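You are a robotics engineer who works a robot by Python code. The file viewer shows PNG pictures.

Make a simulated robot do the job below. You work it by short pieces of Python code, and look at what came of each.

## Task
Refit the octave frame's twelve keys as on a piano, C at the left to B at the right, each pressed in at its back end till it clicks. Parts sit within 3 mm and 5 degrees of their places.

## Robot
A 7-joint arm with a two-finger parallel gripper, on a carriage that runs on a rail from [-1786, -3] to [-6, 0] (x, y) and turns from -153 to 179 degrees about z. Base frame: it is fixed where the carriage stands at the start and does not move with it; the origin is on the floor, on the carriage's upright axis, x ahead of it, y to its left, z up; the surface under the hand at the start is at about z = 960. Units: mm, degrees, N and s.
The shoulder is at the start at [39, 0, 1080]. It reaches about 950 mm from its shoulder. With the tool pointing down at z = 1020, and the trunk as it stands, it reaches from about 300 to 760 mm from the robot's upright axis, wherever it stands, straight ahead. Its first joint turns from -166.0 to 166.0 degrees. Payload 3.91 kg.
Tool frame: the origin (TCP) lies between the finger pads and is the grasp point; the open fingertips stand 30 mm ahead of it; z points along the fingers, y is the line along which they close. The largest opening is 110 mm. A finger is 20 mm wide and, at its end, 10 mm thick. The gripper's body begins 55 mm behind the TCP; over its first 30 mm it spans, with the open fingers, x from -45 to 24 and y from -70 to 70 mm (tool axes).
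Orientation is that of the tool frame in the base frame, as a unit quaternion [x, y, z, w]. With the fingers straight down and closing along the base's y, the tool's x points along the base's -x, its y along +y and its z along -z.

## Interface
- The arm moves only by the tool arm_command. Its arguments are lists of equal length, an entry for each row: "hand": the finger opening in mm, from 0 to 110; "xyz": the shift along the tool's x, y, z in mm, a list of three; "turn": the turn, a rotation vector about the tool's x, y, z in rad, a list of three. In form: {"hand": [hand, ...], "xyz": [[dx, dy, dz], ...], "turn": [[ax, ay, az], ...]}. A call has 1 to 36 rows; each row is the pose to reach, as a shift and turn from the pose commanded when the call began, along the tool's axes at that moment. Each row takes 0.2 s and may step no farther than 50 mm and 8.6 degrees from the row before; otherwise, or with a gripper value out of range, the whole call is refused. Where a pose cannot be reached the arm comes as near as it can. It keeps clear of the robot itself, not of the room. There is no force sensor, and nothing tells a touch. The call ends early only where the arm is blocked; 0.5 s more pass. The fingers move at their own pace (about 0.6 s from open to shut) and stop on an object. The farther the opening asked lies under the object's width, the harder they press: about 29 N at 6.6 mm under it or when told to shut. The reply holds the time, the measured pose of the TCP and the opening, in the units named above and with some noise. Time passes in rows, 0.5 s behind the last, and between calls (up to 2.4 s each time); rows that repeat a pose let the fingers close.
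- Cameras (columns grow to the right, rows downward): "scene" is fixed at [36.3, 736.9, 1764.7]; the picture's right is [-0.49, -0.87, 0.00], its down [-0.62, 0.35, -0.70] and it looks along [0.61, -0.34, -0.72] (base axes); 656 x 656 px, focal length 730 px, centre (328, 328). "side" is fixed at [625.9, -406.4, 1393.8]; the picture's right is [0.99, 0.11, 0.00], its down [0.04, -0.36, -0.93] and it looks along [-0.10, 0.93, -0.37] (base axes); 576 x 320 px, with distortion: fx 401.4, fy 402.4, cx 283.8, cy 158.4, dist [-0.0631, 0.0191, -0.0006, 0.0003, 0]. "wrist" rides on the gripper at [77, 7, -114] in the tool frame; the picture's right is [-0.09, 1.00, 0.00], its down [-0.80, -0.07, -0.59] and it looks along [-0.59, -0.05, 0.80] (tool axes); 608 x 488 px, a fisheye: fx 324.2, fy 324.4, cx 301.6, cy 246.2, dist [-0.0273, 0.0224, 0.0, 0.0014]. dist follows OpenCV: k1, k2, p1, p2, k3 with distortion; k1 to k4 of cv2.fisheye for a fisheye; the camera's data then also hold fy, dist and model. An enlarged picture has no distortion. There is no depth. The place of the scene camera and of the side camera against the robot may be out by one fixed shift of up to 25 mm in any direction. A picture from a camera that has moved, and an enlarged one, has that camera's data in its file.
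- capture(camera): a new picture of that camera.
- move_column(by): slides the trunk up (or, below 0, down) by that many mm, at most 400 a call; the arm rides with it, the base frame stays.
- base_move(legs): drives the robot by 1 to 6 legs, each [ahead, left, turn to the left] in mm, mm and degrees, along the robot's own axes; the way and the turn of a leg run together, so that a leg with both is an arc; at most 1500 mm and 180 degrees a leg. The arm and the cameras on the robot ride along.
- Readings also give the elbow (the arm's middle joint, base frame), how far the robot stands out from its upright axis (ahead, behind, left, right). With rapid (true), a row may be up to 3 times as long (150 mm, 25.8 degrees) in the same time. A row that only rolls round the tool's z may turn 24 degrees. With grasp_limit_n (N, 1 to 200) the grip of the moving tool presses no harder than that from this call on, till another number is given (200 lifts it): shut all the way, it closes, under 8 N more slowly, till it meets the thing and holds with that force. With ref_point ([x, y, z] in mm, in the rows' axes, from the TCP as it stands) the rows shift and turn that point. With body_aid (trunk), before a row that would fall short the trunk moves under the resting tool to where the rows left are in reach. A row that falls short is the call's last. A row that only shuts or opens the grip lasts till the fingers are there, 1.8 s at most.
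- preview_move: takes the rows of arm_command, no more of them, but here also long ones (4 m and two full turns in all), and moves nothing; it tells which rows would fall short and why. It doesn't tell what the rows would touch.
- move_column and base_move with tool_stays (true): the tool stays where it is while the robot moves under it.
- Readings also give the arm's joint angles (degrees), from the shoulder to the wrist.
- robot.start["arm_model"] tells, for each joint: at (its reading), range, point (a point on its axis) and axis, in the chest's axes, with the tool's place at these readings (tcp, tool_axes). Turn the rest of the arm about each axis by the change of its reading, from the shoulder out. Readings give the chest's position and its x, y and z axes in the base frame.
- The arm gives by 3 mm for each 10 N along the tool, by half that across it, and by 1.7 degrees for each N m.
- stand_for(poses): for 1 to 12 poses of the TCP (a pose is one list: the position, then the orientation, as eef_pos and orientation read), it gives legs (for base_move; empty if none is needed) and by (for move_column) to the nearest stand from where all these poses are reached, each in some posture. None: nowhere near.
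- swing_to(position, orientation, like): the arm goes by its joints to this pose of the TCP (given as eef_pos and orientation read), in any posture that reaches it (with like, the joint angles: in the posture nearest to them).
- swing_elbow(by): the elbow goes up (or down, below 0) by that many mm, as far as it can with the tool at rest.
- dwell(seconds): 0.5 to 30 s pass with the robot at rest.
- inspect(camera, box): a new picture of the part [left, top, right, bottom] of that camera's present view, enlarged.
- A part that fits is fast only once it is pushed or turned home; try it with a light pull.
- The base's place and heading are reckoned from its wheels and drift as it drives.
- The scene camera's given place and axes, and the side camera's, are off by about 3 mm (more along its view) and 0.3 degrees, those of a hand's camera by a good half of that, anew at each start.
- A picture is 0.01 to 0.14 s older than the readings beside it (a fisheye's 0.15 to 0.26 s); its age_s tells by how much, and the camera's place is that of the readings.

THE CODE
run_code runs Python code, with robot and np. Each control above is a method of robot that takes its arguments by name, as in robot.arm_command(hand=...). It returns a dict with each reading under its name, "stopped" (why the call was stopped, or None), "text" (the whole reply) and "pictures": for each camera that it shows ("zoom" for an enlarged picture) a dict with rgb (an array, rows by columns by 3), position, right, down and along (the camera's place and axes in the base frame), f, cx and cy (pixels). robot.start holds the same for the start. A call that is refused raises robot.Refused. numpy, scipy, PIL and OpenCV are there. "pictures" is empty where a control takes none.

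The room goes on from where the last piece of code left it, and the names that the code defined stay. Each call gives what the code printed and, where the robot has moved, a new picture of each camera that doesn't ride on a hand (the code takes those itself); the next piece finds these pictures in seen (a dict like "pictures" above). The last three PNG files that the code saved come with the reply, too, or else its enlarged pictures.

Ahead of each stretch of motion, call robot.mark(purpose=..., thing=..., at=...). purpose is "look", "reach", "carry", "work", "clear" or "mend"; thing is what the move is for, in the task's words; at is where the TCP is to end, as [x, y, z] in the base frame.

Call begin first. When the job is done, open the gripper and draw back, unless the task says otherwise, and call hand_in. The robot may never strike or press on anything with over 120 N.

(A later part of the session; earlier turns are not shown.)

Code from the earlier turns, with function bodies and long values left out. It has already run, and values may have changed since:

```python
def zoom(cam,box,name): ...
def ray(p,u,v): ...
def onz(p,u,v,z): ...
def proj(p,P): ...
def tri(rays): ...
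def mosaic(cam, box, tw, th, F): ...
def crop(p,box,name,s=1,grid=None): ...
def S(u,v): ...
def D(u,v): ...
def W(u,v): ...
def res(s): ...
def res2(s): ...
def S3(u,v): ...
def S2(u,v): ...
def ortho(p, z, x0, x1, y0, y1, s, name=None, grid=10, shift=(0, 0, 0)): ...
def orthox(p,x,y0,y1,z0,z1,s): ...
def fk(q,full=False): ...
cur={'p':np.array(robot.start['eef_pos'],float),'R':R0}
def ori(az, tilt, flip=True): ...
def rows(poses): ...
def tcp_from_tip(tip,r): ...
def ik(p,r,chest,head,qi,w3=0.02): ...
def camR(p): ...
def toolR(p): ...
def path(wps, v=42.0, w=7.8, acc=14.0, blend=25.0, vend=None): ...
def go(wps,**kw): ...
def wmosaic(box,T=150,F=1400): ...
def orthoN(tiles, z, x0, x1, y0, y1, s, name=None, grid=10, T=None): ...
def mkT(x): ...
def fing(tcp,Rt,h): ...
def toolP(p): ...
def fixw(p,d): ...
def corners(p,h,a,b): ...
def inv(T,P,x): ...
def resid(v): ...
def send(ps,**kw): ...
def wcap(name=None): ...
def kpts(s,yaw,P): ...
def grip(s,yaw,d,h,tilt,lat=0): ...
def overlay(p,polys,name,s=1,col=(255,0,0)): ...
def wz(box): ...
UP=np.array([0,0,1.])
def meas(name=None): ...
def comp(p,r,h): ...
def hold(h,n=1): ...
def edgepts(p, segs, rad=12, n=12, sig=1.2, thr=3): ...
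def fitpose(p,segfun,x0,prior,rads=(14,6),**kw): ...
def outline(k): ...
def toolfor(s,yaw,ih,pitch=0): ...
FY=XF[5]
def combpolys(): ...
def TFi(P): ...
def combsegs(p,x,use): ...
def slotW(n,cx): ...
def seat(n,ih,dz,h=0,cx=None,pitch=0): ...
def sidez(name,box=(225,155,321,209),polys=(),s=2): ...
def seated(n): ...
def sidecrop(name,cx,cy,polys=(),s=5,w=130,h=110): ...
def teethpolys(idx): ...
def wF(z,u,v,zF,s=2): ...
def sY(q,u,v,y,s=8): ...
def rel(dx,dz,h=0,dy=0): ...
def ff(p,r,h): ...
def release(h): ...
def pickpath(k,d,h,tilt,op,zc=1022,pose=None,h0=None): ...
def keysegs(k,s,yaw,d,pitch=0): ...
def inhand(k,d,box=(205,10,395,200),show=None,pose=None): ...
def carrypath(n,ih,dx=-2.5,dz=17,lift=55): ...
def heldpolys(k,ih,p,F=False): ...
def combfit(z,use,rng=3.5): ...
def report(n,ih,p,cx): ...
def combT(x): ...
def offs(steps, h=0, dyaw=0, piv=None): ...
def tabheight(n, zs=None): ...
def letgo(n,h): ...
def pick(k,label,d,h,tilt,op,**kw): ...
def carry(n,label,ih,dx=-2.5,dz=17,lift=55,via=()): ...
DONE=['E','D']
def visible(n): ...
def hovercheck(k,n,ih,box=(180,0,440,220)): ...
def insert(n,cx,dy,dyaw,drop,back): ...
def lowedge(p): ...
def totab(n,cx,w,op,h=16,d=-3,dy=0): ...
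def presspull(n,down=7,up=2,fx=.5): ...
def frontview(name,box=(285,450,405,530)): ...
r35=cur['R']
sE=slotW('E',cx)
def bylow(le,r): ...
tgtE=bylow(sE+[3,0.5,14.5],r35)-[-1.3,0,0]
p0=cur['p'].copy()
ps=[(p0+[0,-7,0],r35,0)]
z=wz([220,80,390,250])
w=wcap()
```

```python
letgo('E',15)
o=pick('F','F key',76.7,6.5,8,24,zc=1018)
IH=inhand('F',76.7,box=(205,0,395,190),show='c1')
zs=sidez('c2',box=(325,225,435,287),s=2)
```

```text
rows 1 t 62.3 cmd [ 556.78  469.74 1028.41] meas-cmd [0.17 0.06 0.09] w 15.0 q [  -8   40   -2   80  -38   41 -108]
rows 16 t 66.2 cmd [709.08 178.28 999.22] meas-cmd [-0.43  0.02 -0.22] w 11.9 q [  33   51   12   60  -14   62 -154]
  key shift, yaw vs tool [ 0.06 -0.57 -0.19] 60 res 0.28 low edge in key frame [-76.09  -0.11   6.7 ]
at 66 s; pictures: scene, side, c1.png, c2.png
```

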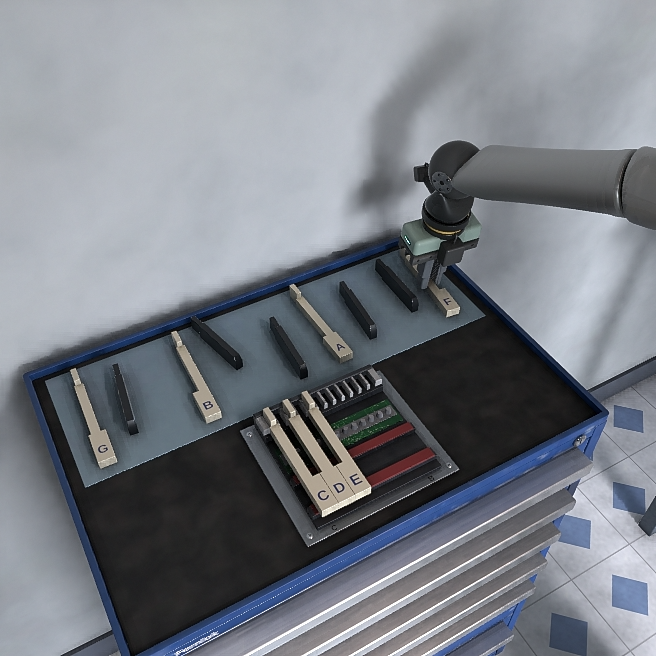

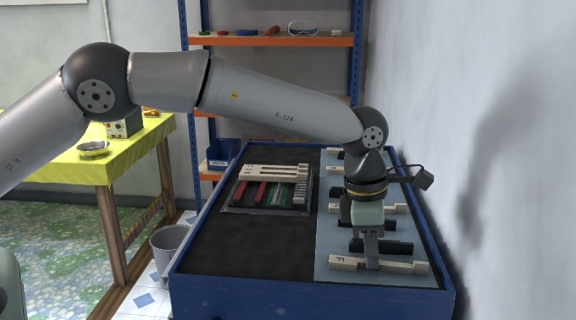

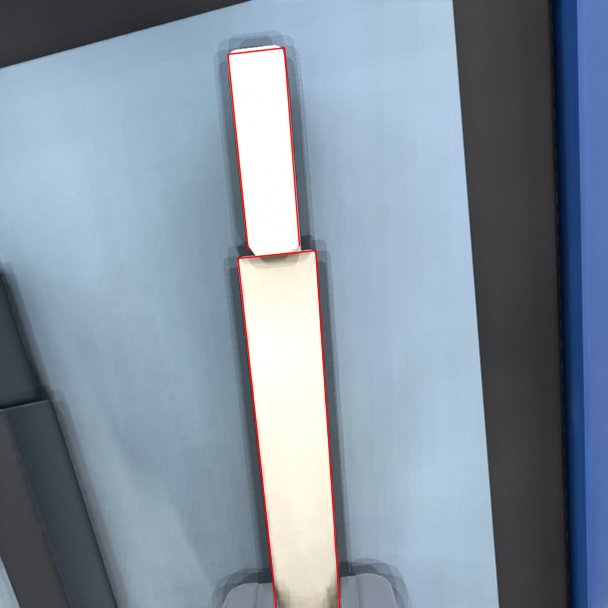

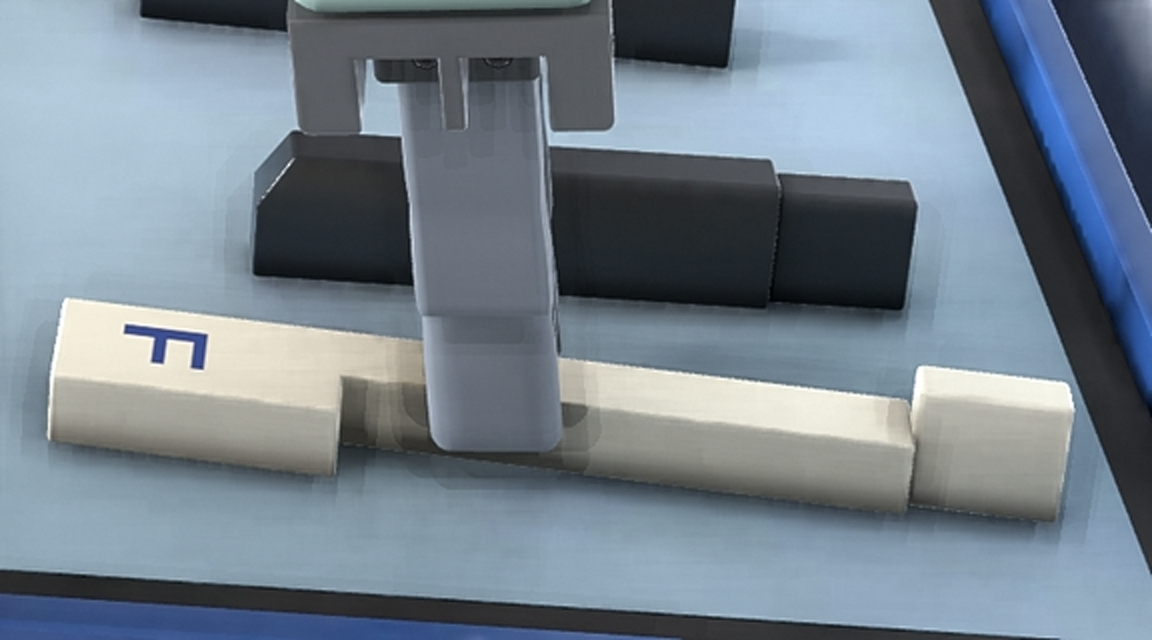

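```python
CX=np.array([-.5,1.2,-.9,0.1,0,0])
carry('F','F key',IH,dz=18,lift=58)
cx=hovercheck('F','F',IH,box=(180,0,420,200))
zc=robot.inspect(camera='scene',box=[310,440,430,530])['pictures']['zoom']
w=wcap(); overlay(zc,heldpolys('F',IH,w,True),'c1',1)
```

```text
rows 16 t 69.7 cmd [ 489.57  456.28 1037.89] meas-cmd [-1.12 -0.18 -0.59] w 11.9 q [   4   39   14   76  -17   61 -126]
  pos err [-2.14  0.75  1.22] rot err [-0.23 -0.19  0.03]
  comb [-0.98  1.15  0.53  0.14] grid [-1.    1.25  1.  ] score 0.75 134 res 0.48
  refined [-0.96  1.12  0.62  0.1   0.18 -1.25] 160 res 0.26
  shoulder - slot [-3.39  0.89 18.59] key rot [-0.23 -0.19  0.02]
  pos err [-2.14  0.75  1.22] rot err [-0.23 -0.19  0.03]
at 70 s; pictures: scene, side, c3.png, c2.png, c1.png
```

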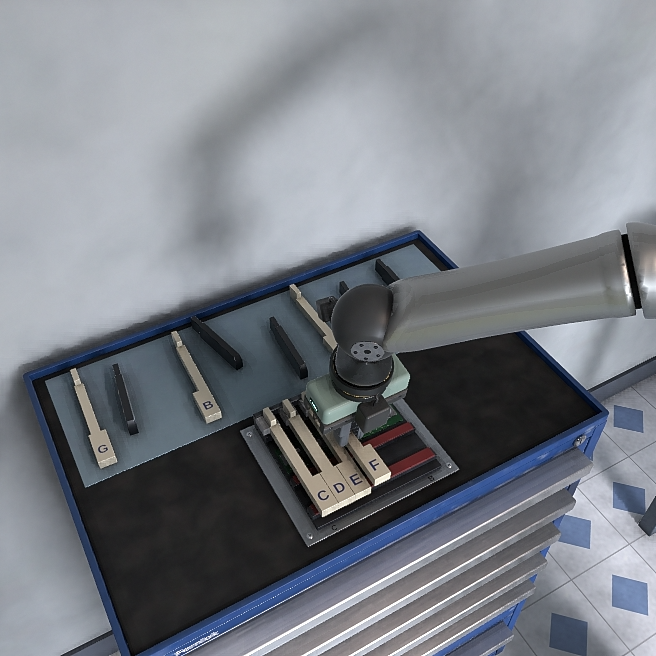

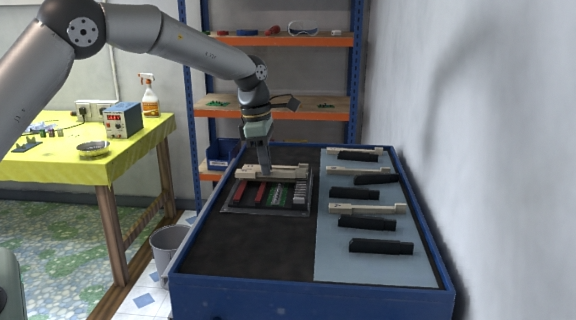

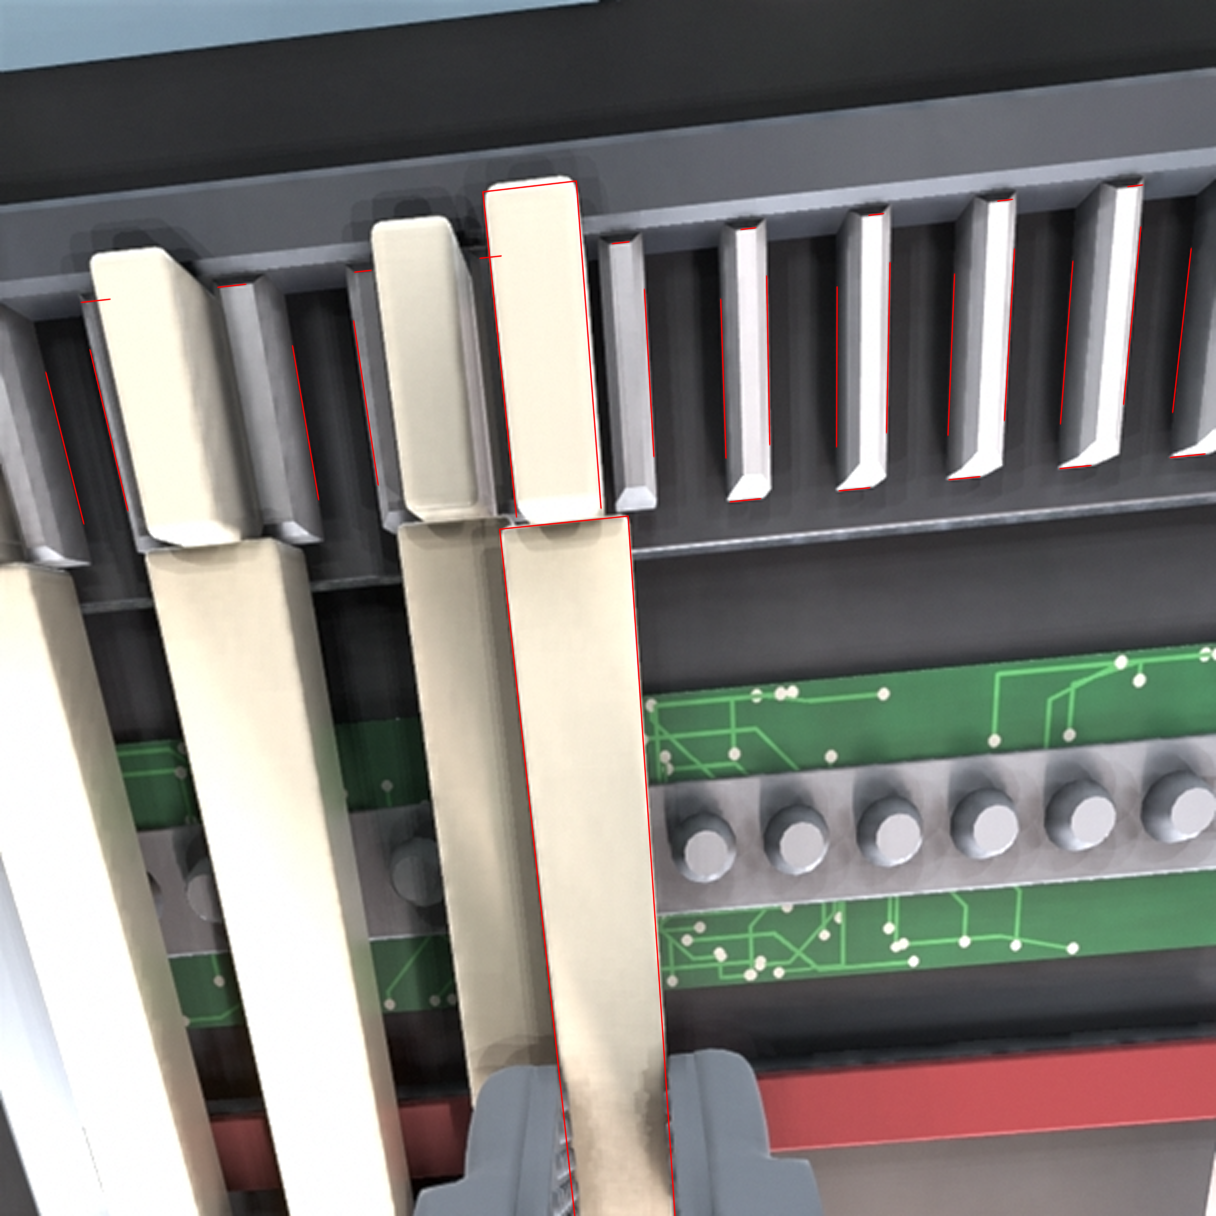

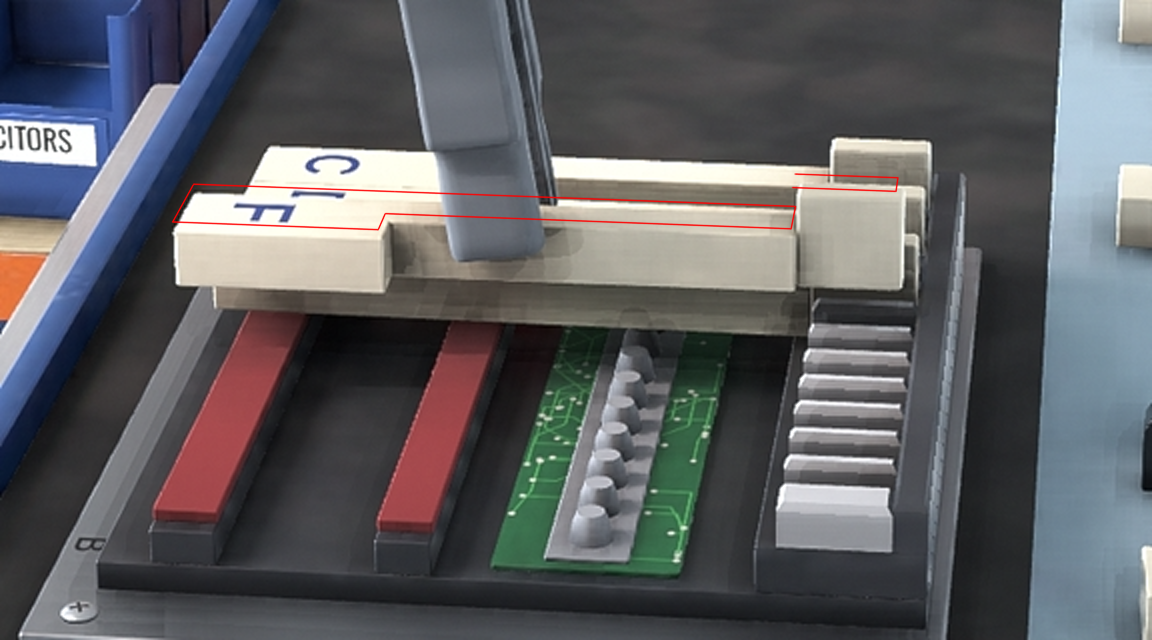

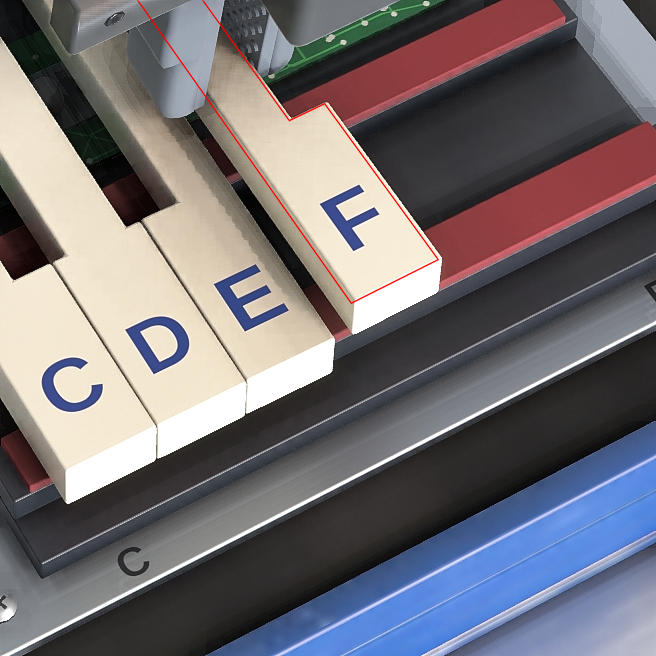

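```python
o=send(offs([(0,-.9,-1),(0,-.9,-4.5),(0,-.9,-8),(1,-.9,-10.3),(3.8,-.9,-10.5)]))
w=wcap(); print(lowedge(w)-slotW('F',cx)); zs=sidez('c1',polys=seated('F'))
```

```text
rows 5 t 71.6 cmd [ 493.37  455.38 1027.39] meas-cmd [-2.02  1.52  0.01] w 11.9 q [   5   40   14   77  -18   60 -126]
  pos err [-3.96  0.48  1.18] rot err [-0.29 -0.04 -0.03]
[-77.6   -0.71  14.5 ]
at 72 s; pictures: scene, side, c1.png
```

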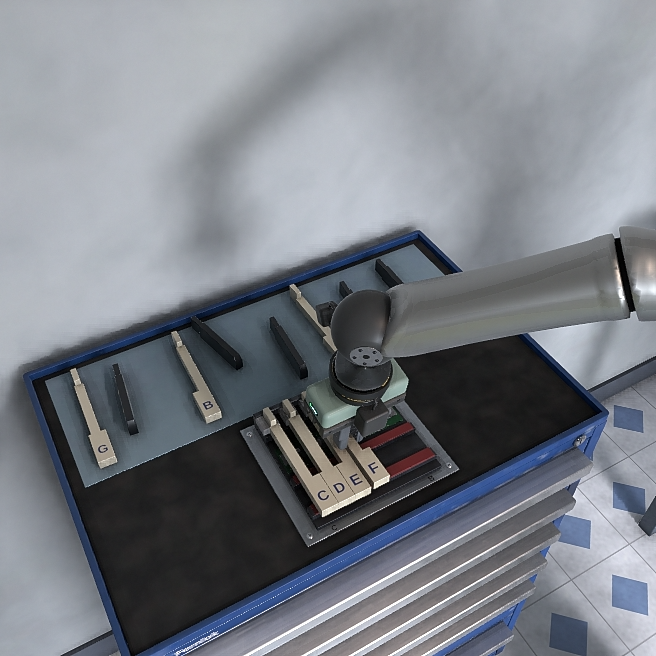

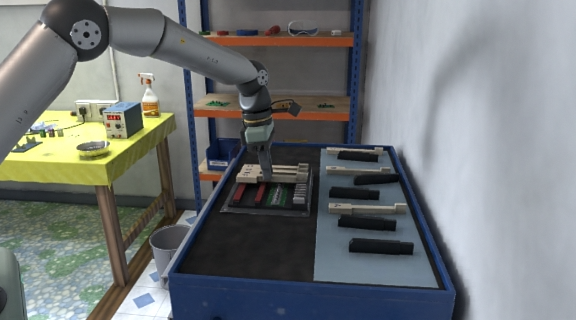

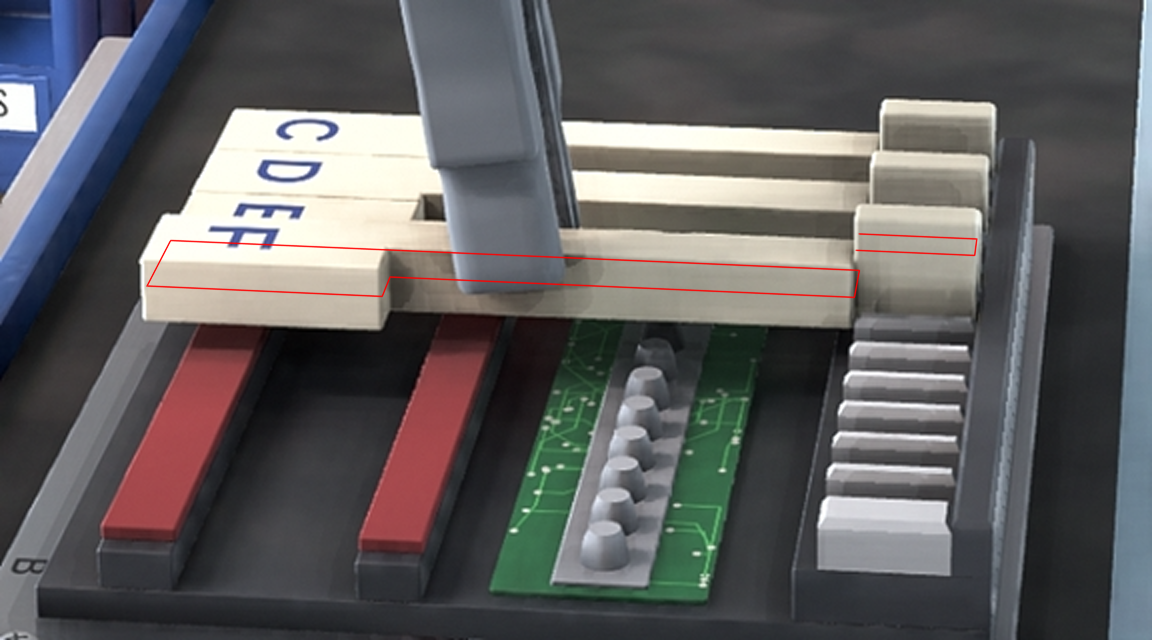

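```python
sF=slotW('F',cx); le=lowedge(w)
dv=sF+[9,-3,30]-le; dv[0]-=1.5
p0=cur['p'].copy(); r8=cur['R']
robot.mark(purpose='reach',thing='F key back end',at=list(p0+dv))
cur['h']=16.
ps=[(p0,r8,16.)]+path([(p0+[0,0,22],r8,16),(p0+dv+[-25,0,7],r8,0),(p0+dv,r8,0)],blend=10,acc=12,vend=5)
o=send(ps); w=wcap(); print(lowedge(w)-sF)
DONE.append('F'); zc=frontview('c2',box=(300,440,420,520)); zs=sidez('c1',polys=seated('F'))
```

```text
rows 8 t 73.7 cmd [ 578.47  453.1  1042.89] meas-cmd [ 0.28  0.6  -0.39] w 0.0 q [   8   50   14   55  -17   70 -134]
  pos err [-2.32  0.3   0.16] rot err [-0.22 -0.16 -0.01]
[ 9.21 -3.15 28.98]
at 74 s; pictures: scene, side, c2.png, c1.png
```

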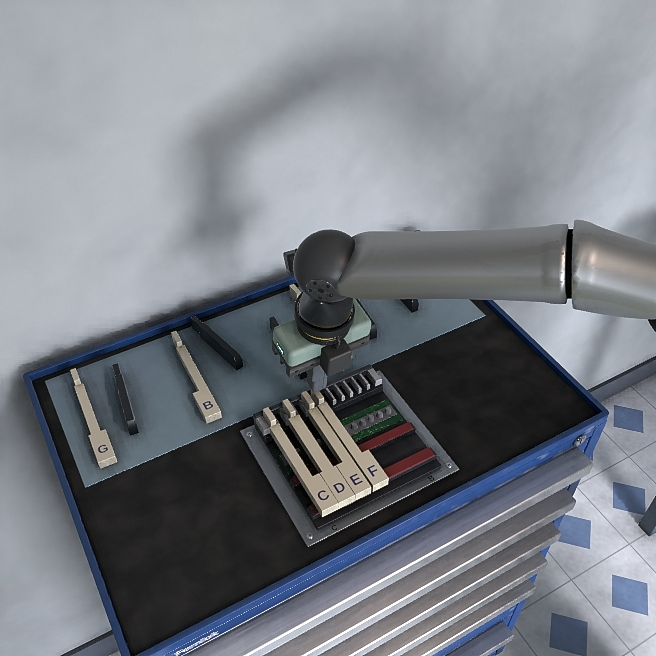

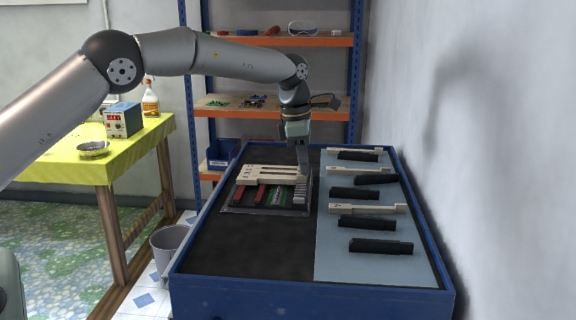

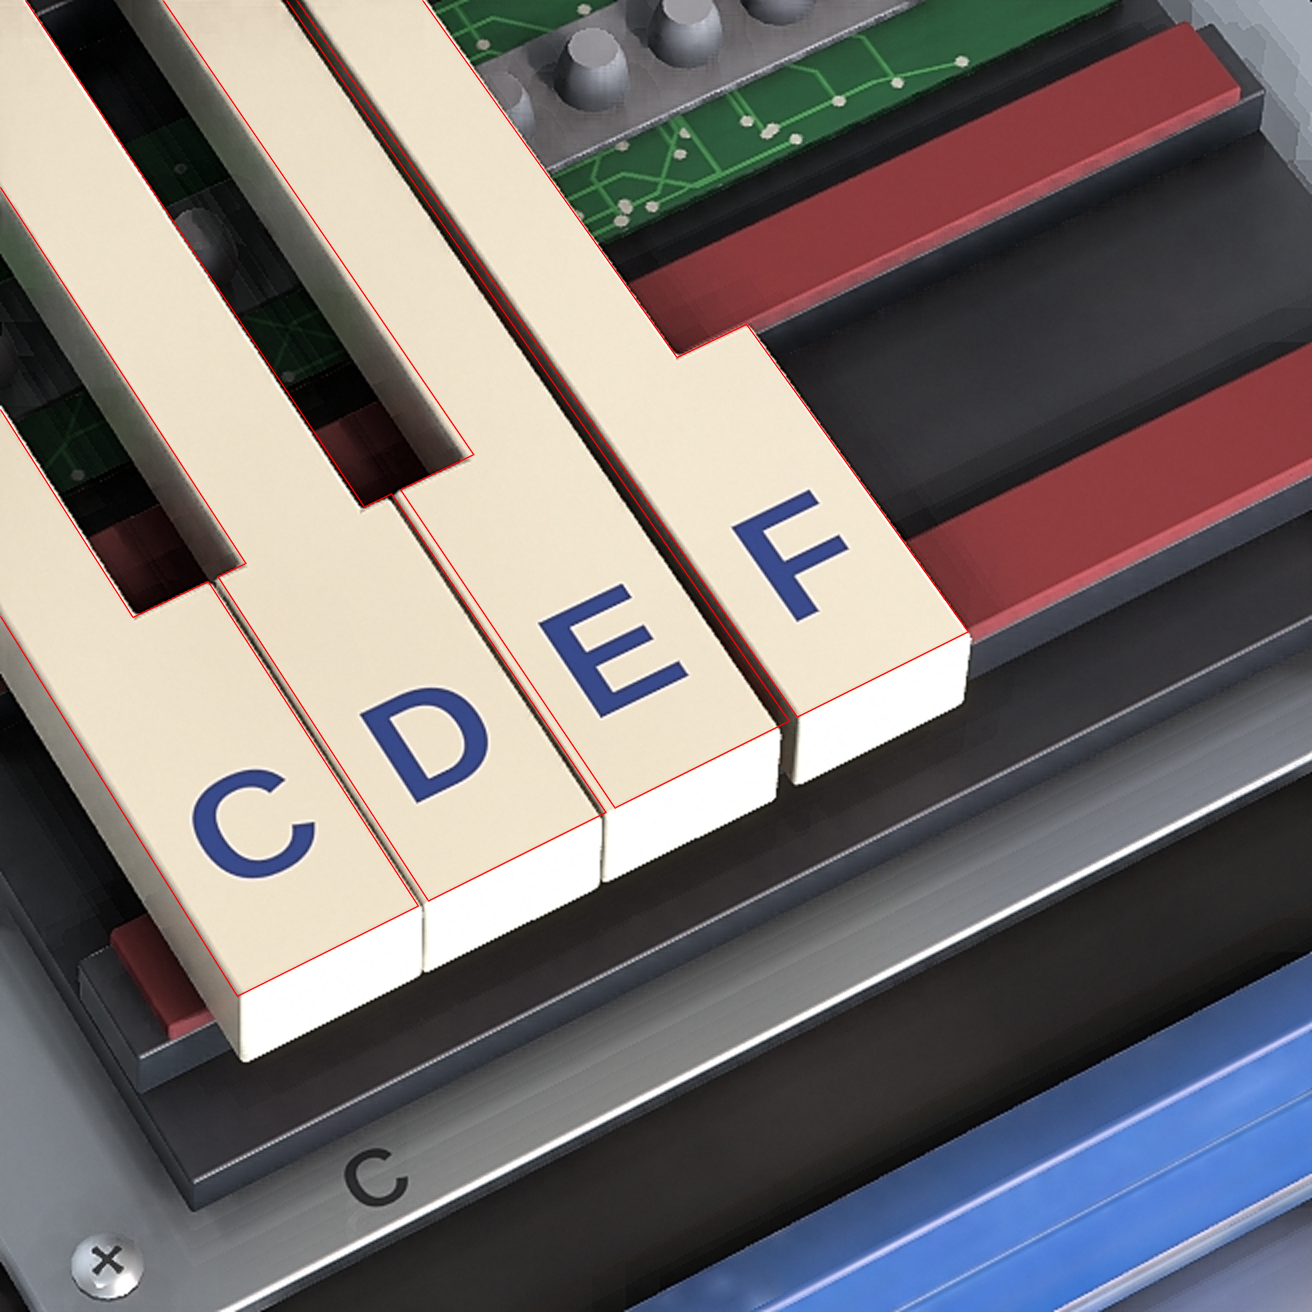

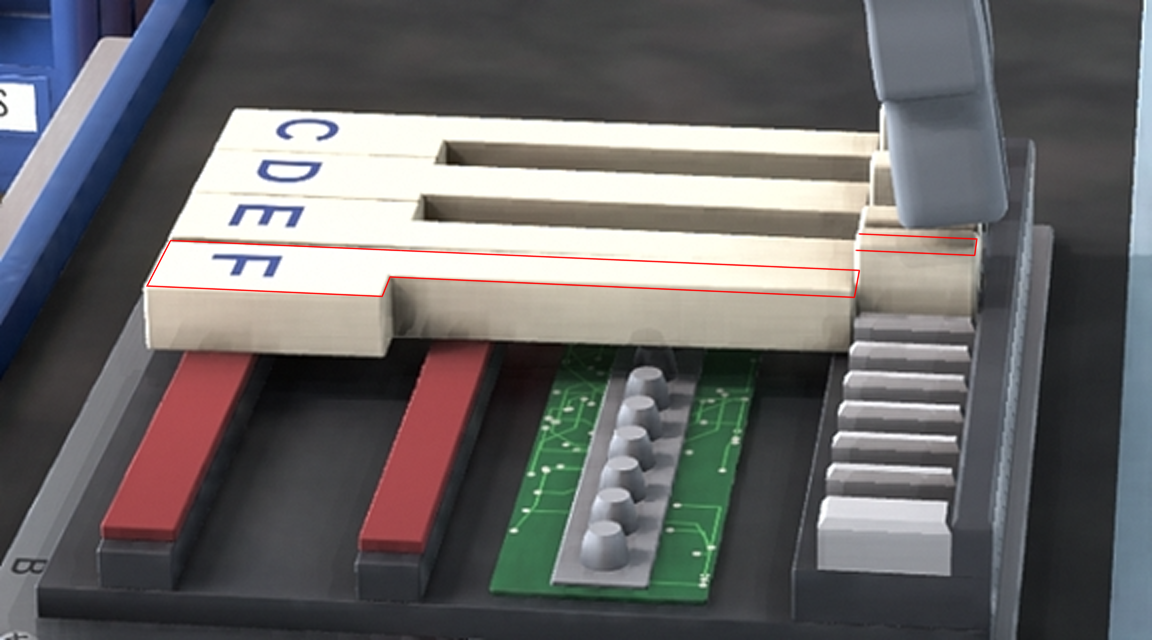

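```python
robot.mark(purpose='work',thing='F key',at=list(cur['p']-UP*6))
o=send(offs([(0,0,-3.5),(0,0,-7),(0,0,-10.5),(0,0,-13.5)])); w=wcap(); print(lowedge(w)-sF)
zs=sidez('c1',polys=seated('F'),box=(265,160,329,196),s=1)
robot.mark(purpose='clear',thing='F key',at=list(cur['p']+UP*28))
o=send(offs([(0,0,6),(0,0,17),(0,0,28)]))
zs=sidez('c2',polys=seated('F'),box=(265,160,329,196),s=2)
```

```text
rows 4 t 74.7 cmd [ 578.47  453.1  1029.39] meas-cmd [-1.02  1.2   7.81] w 0.0 q [   8   50   14   56  -18   69 -133]
  pos err [-2.94 -0.09  7.2 ] rot err [-0.06 -0.24  0.03]
[ 8.63 -3.45 22.5 ]
rows 3 t 75.7 cmd [ 578.47  453.1  1057.39] meas-cmd [1.38 1.4  0.31] w 0.0 q [   8   50   14   53  -17   72 -134]
at 76 s; pictures: scene, side, c1.png, c2.png
```

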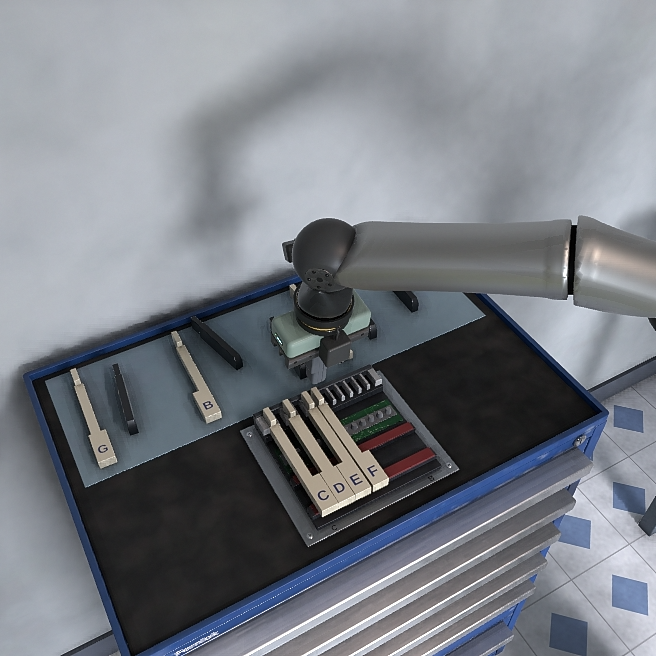

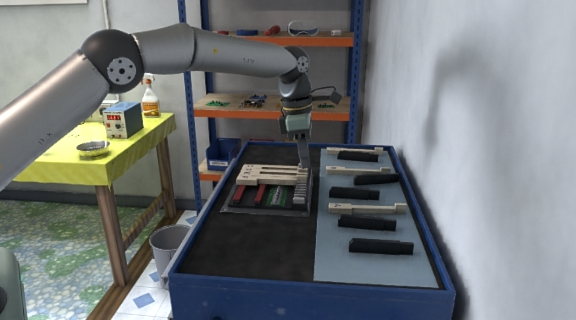

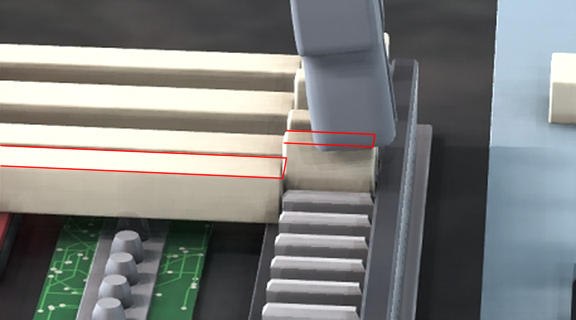

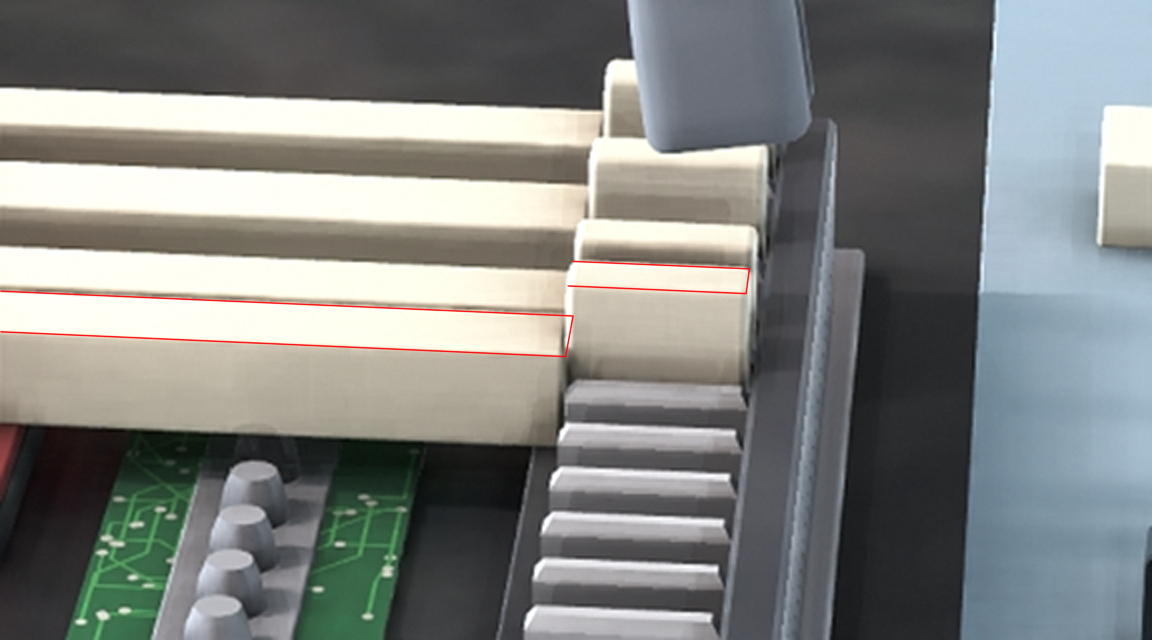

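```python
rv=ori(-90+FY,0); tip=sF+[12,-2.5,16]
tp_=tip-rv.apply([0,0,30])-np.array([-1.5,0,.5])
robot.mark(purpose='reach',thing='F key back end',at=list(tp_))
ps=path([(tp_+UP*22,rv,38),(tp_,rv,38)],w=8.4,acc=20,blend=8,vend=6)
t=robot.preview_move(**rows(ps))['text']; print(t)
o=send(ps); w=wcap(); print(toolP(w)+toolR(w).apply([0,0,30])-sF)
zs=sidez('c2',polys=seated('F'),box=(265,160,329,196),s=2)
```

```text
every row is in reach
rows 15 t 79.1 cmd [ 574.96  453.85 1028.43] meas-cmd [-0.31  1.45 -0.03] w 38.0 q [  3  55   1  47  -1  78 -51]
  pos err [-0.51  1.21  0.57] rot err [-0.07  0.01 -0.1 ]
[12.98 -1.32 16.07]
at 79 s; pictures: scene, side, c2.png
```

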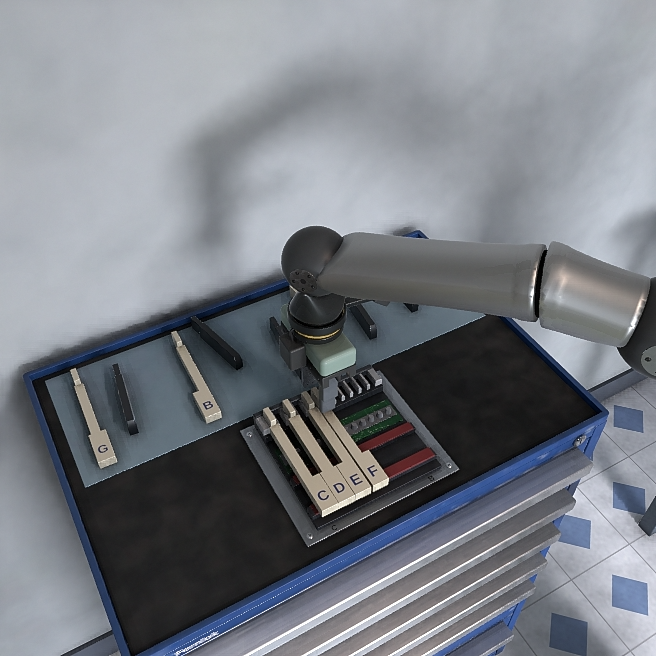

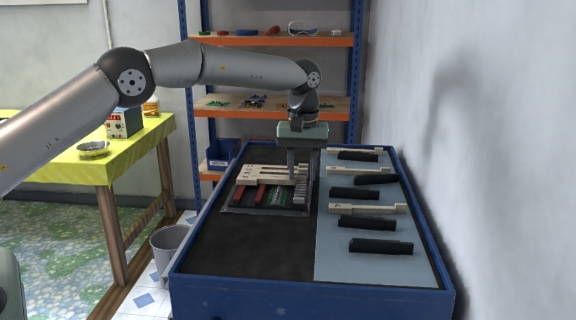

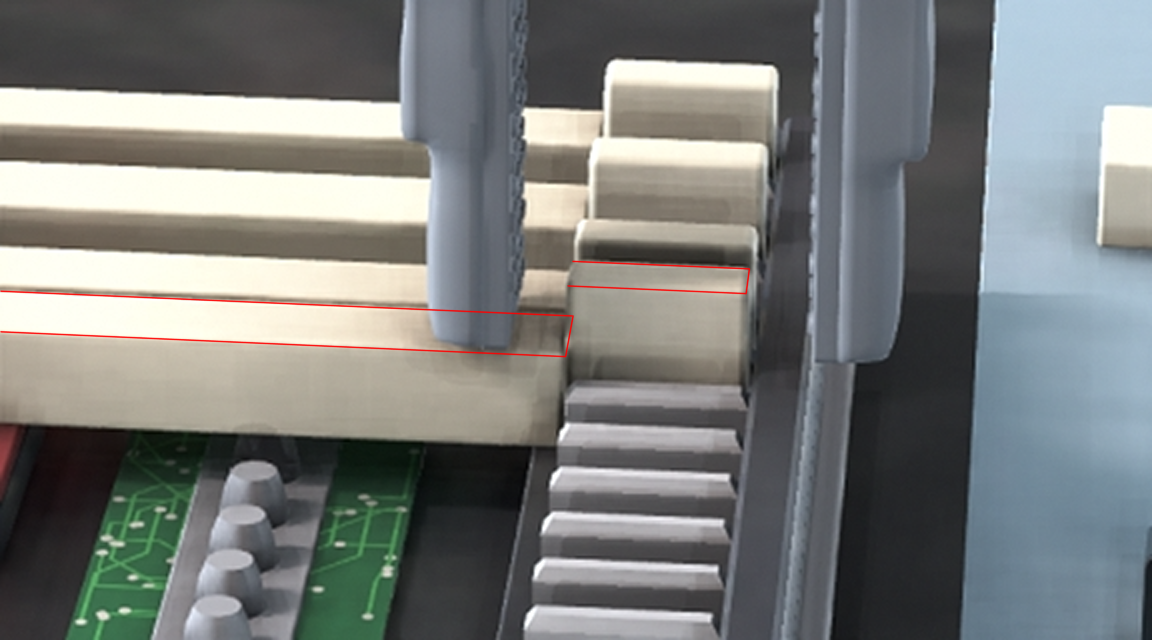

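```python
robot.mark(purpose='work',thing='F key',at=list(cur['p']))
o=send(offs([(-1,-1.5,0,30),(-1,-1.5,0,0),(-1,-1.5,2),(-1,-1.5,3.5)]),grasp_limit_n=15); w=wcap(); print(toolP(w)+toolR(w).apply([0,0,30])-sF)
zs=sidez('c2',polys=seated('F'),box=(265,160,329,196),s=2)
```

```text
rows 4 t 81.1 cmd [ 573.96  452.35 1031.93] meas-cmd [-1.61  0.85  0.57] w 22.9 q [  3  54   1  48  -1  78 -51]
  pos err [-1.37  0.53  0.46] rot err [-0.15 -0.   -0.19]
[11.14 -3.55 19.46]
at 81 s; pictures: scene, side, c2.png
```

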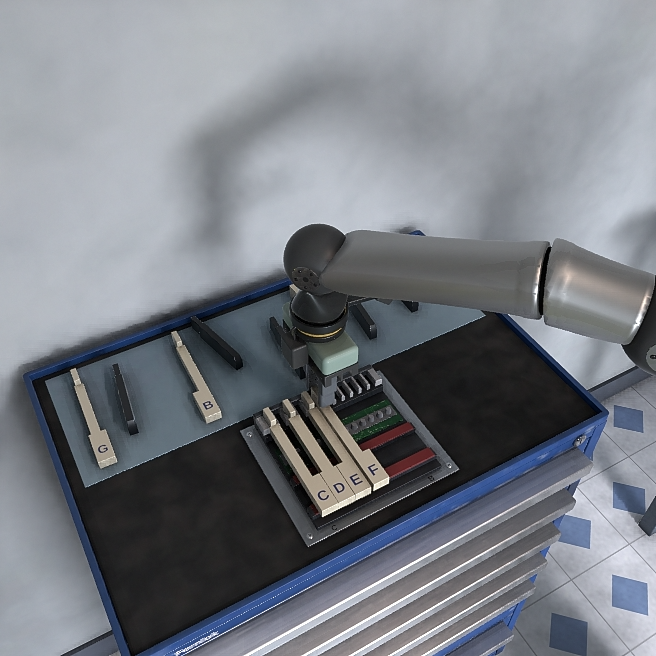

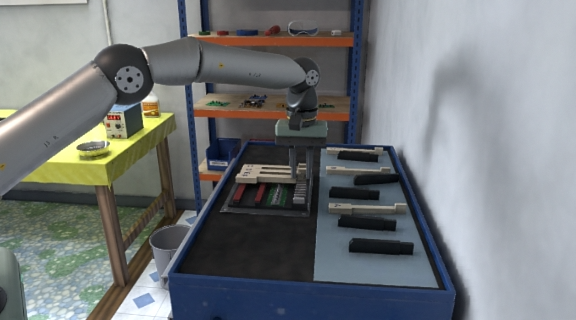

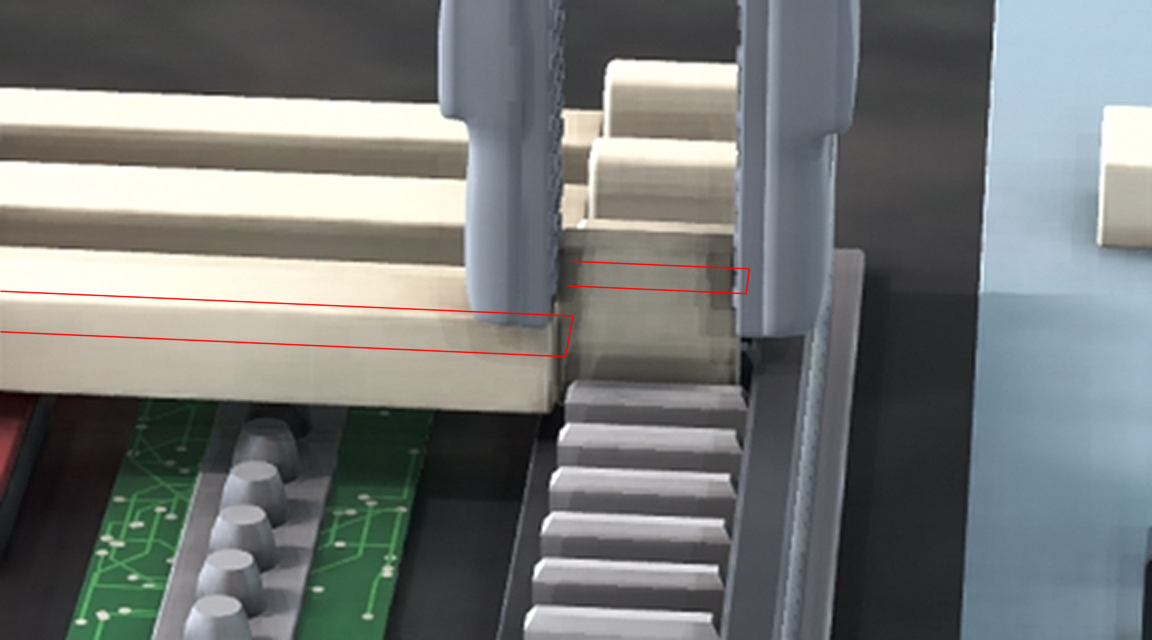

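```python
robot.mark(purpose='mend',thing='F key',at=list(cur['p']-UP*5))
pF=cur['p'].copy()
o=send(offs([(0,0,4),(0,0,9),(0,0,9),(0,0,4),(.8,0,0),(2.2,0,-2),(2.2,0,-6),(2.2,0,-10),(2.2,0,-13.5)]),grasp_limit_n=200); w=wcap(); print(toolP(w)+toolR(w).apply([0,0,30])-sF)
zs=sidez('c1',polys=seated('F'),box=(225,155,329,213),s=2)
```

```text
rows 9 t 83.0 cmd [ 576.16  452.35 1018.43] meas-cmd [-3.21  0.05  9.07] w 22.8 q [  3  54   1  48  -1  78 -51]
  pos err [-2.42  1.16 10.28] rot err [ 0.   -0.08 -0.1 ]
[12.32 -2.84 15.78]
at 83 s; pictures: scene, side, c1.png
```

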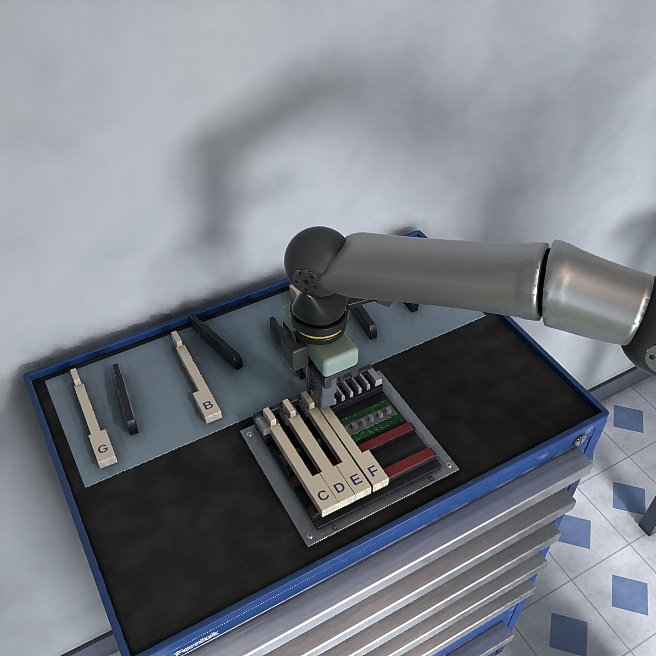

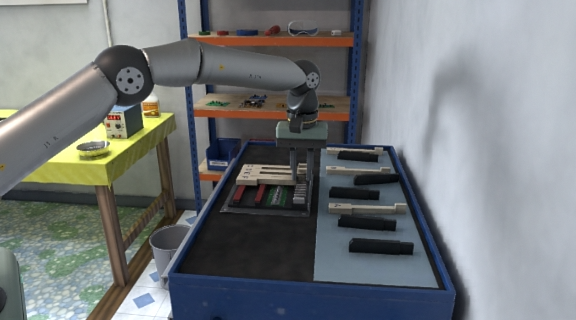

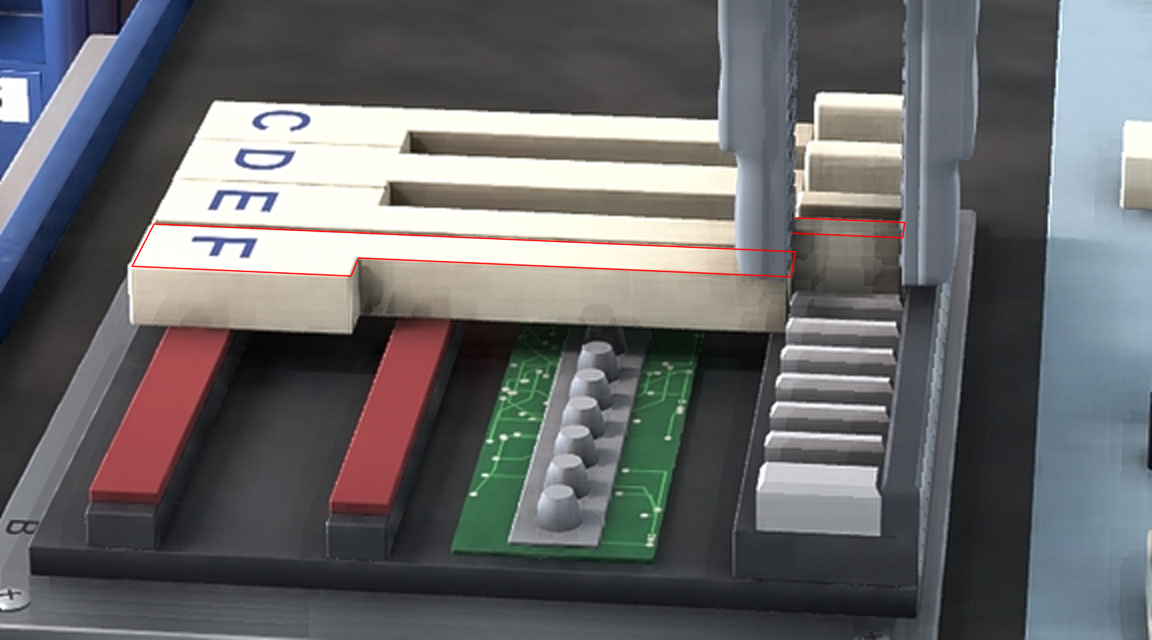

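```python
robot.mark(purpose='work',thing='F key',at=list(cur['p']+UP*10))
o=send(offs([(-.4,0,5),(-.8,0,10),(-.8,0,13)])); w=wcap(); print(toolP(w)+toolR(w).apply([0,0,30])-sF)
zs=sidez('c1',polys=seated('F'),box=(225,155,329,213),s=2)
```

```text
rows 3 t 84.2 cmd [ 575.36  452.35 1031.43] meas-cmd [-0.71  1.75 -0.03] w 22.8 q [  3  54   1  47  -1  78 -51]
  pos err [-0.73  0.72  0.15] rot err [-0.16 -0.05 -0.14]
[13.2  -3.36 18.65]
at 84 s; pictures: scene, side, c1.png
```

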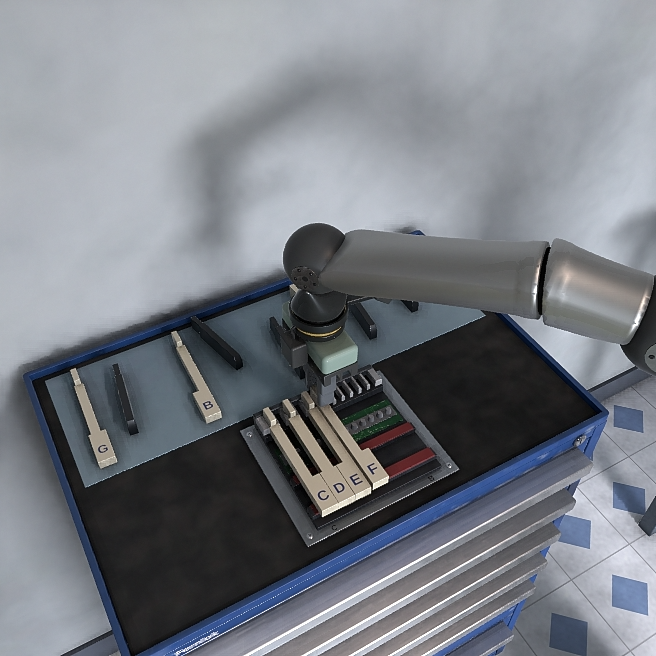

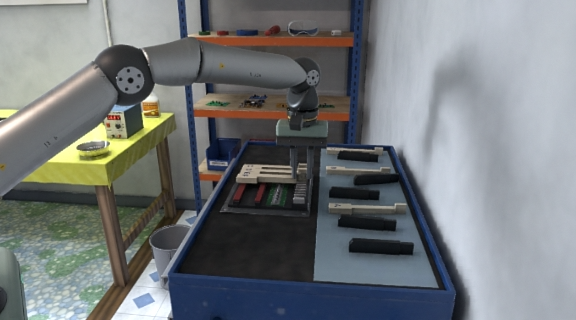

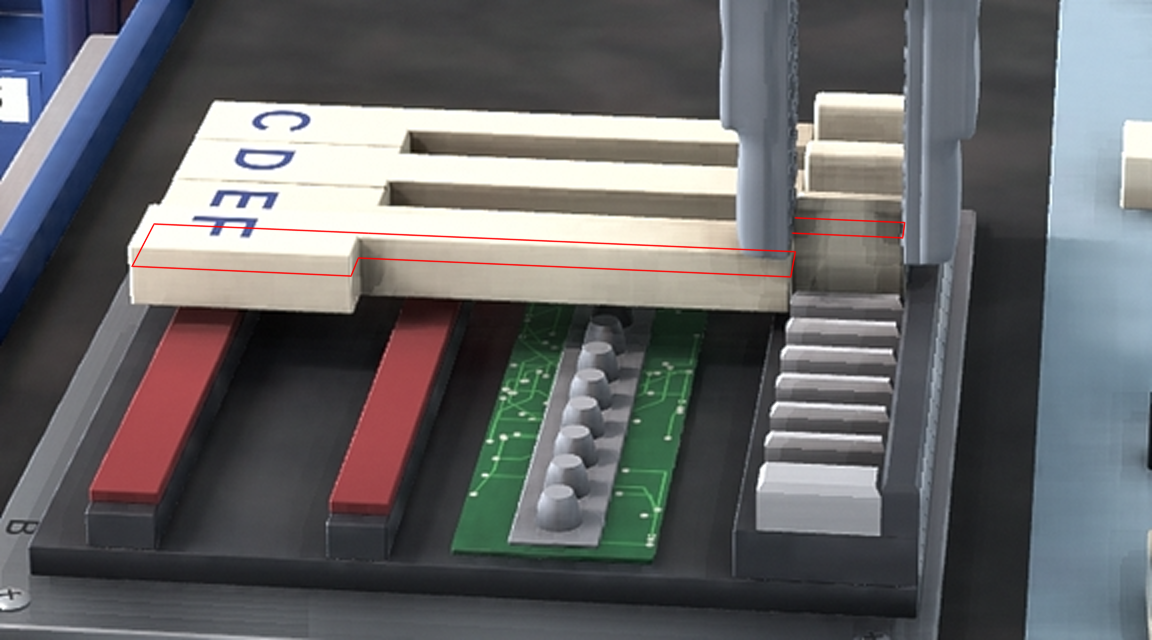

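```python
robot.mark(purpose='mend',thing='F key',at=list(cur['p']-UP*4.7))
o=send(offs([(-1.2,0,4),(-1.2,0,9),(-1.2,0,4),(-.6,0,0),(.7,0,-2.5),(.7,0,-7),(.7,0,-12.5),(.7,0,-12.5),(.3,0,-7),(0,0,-3)])); w=wcap(); print(toolP(w)+toolR(w).apply([0,0,30])-sF)
zs=sidez('c1',polys=seated('F'),box=(225,155,329,213),s=2)
```

```text
rows 10 t 86.4 cmd [ 575.36  452.35 1028.43] meas-cmd [-0.71  0.75 -0.83] w 22.8 q [  3  54   1  48  -1  78 -51]
  pos err [-0.9   0.08  0.43] rot err [-0.18 -0.04 -0.26]
[13.02 -4.02 15.93]
at 86 s; pictures: scene, side, c1.png
```

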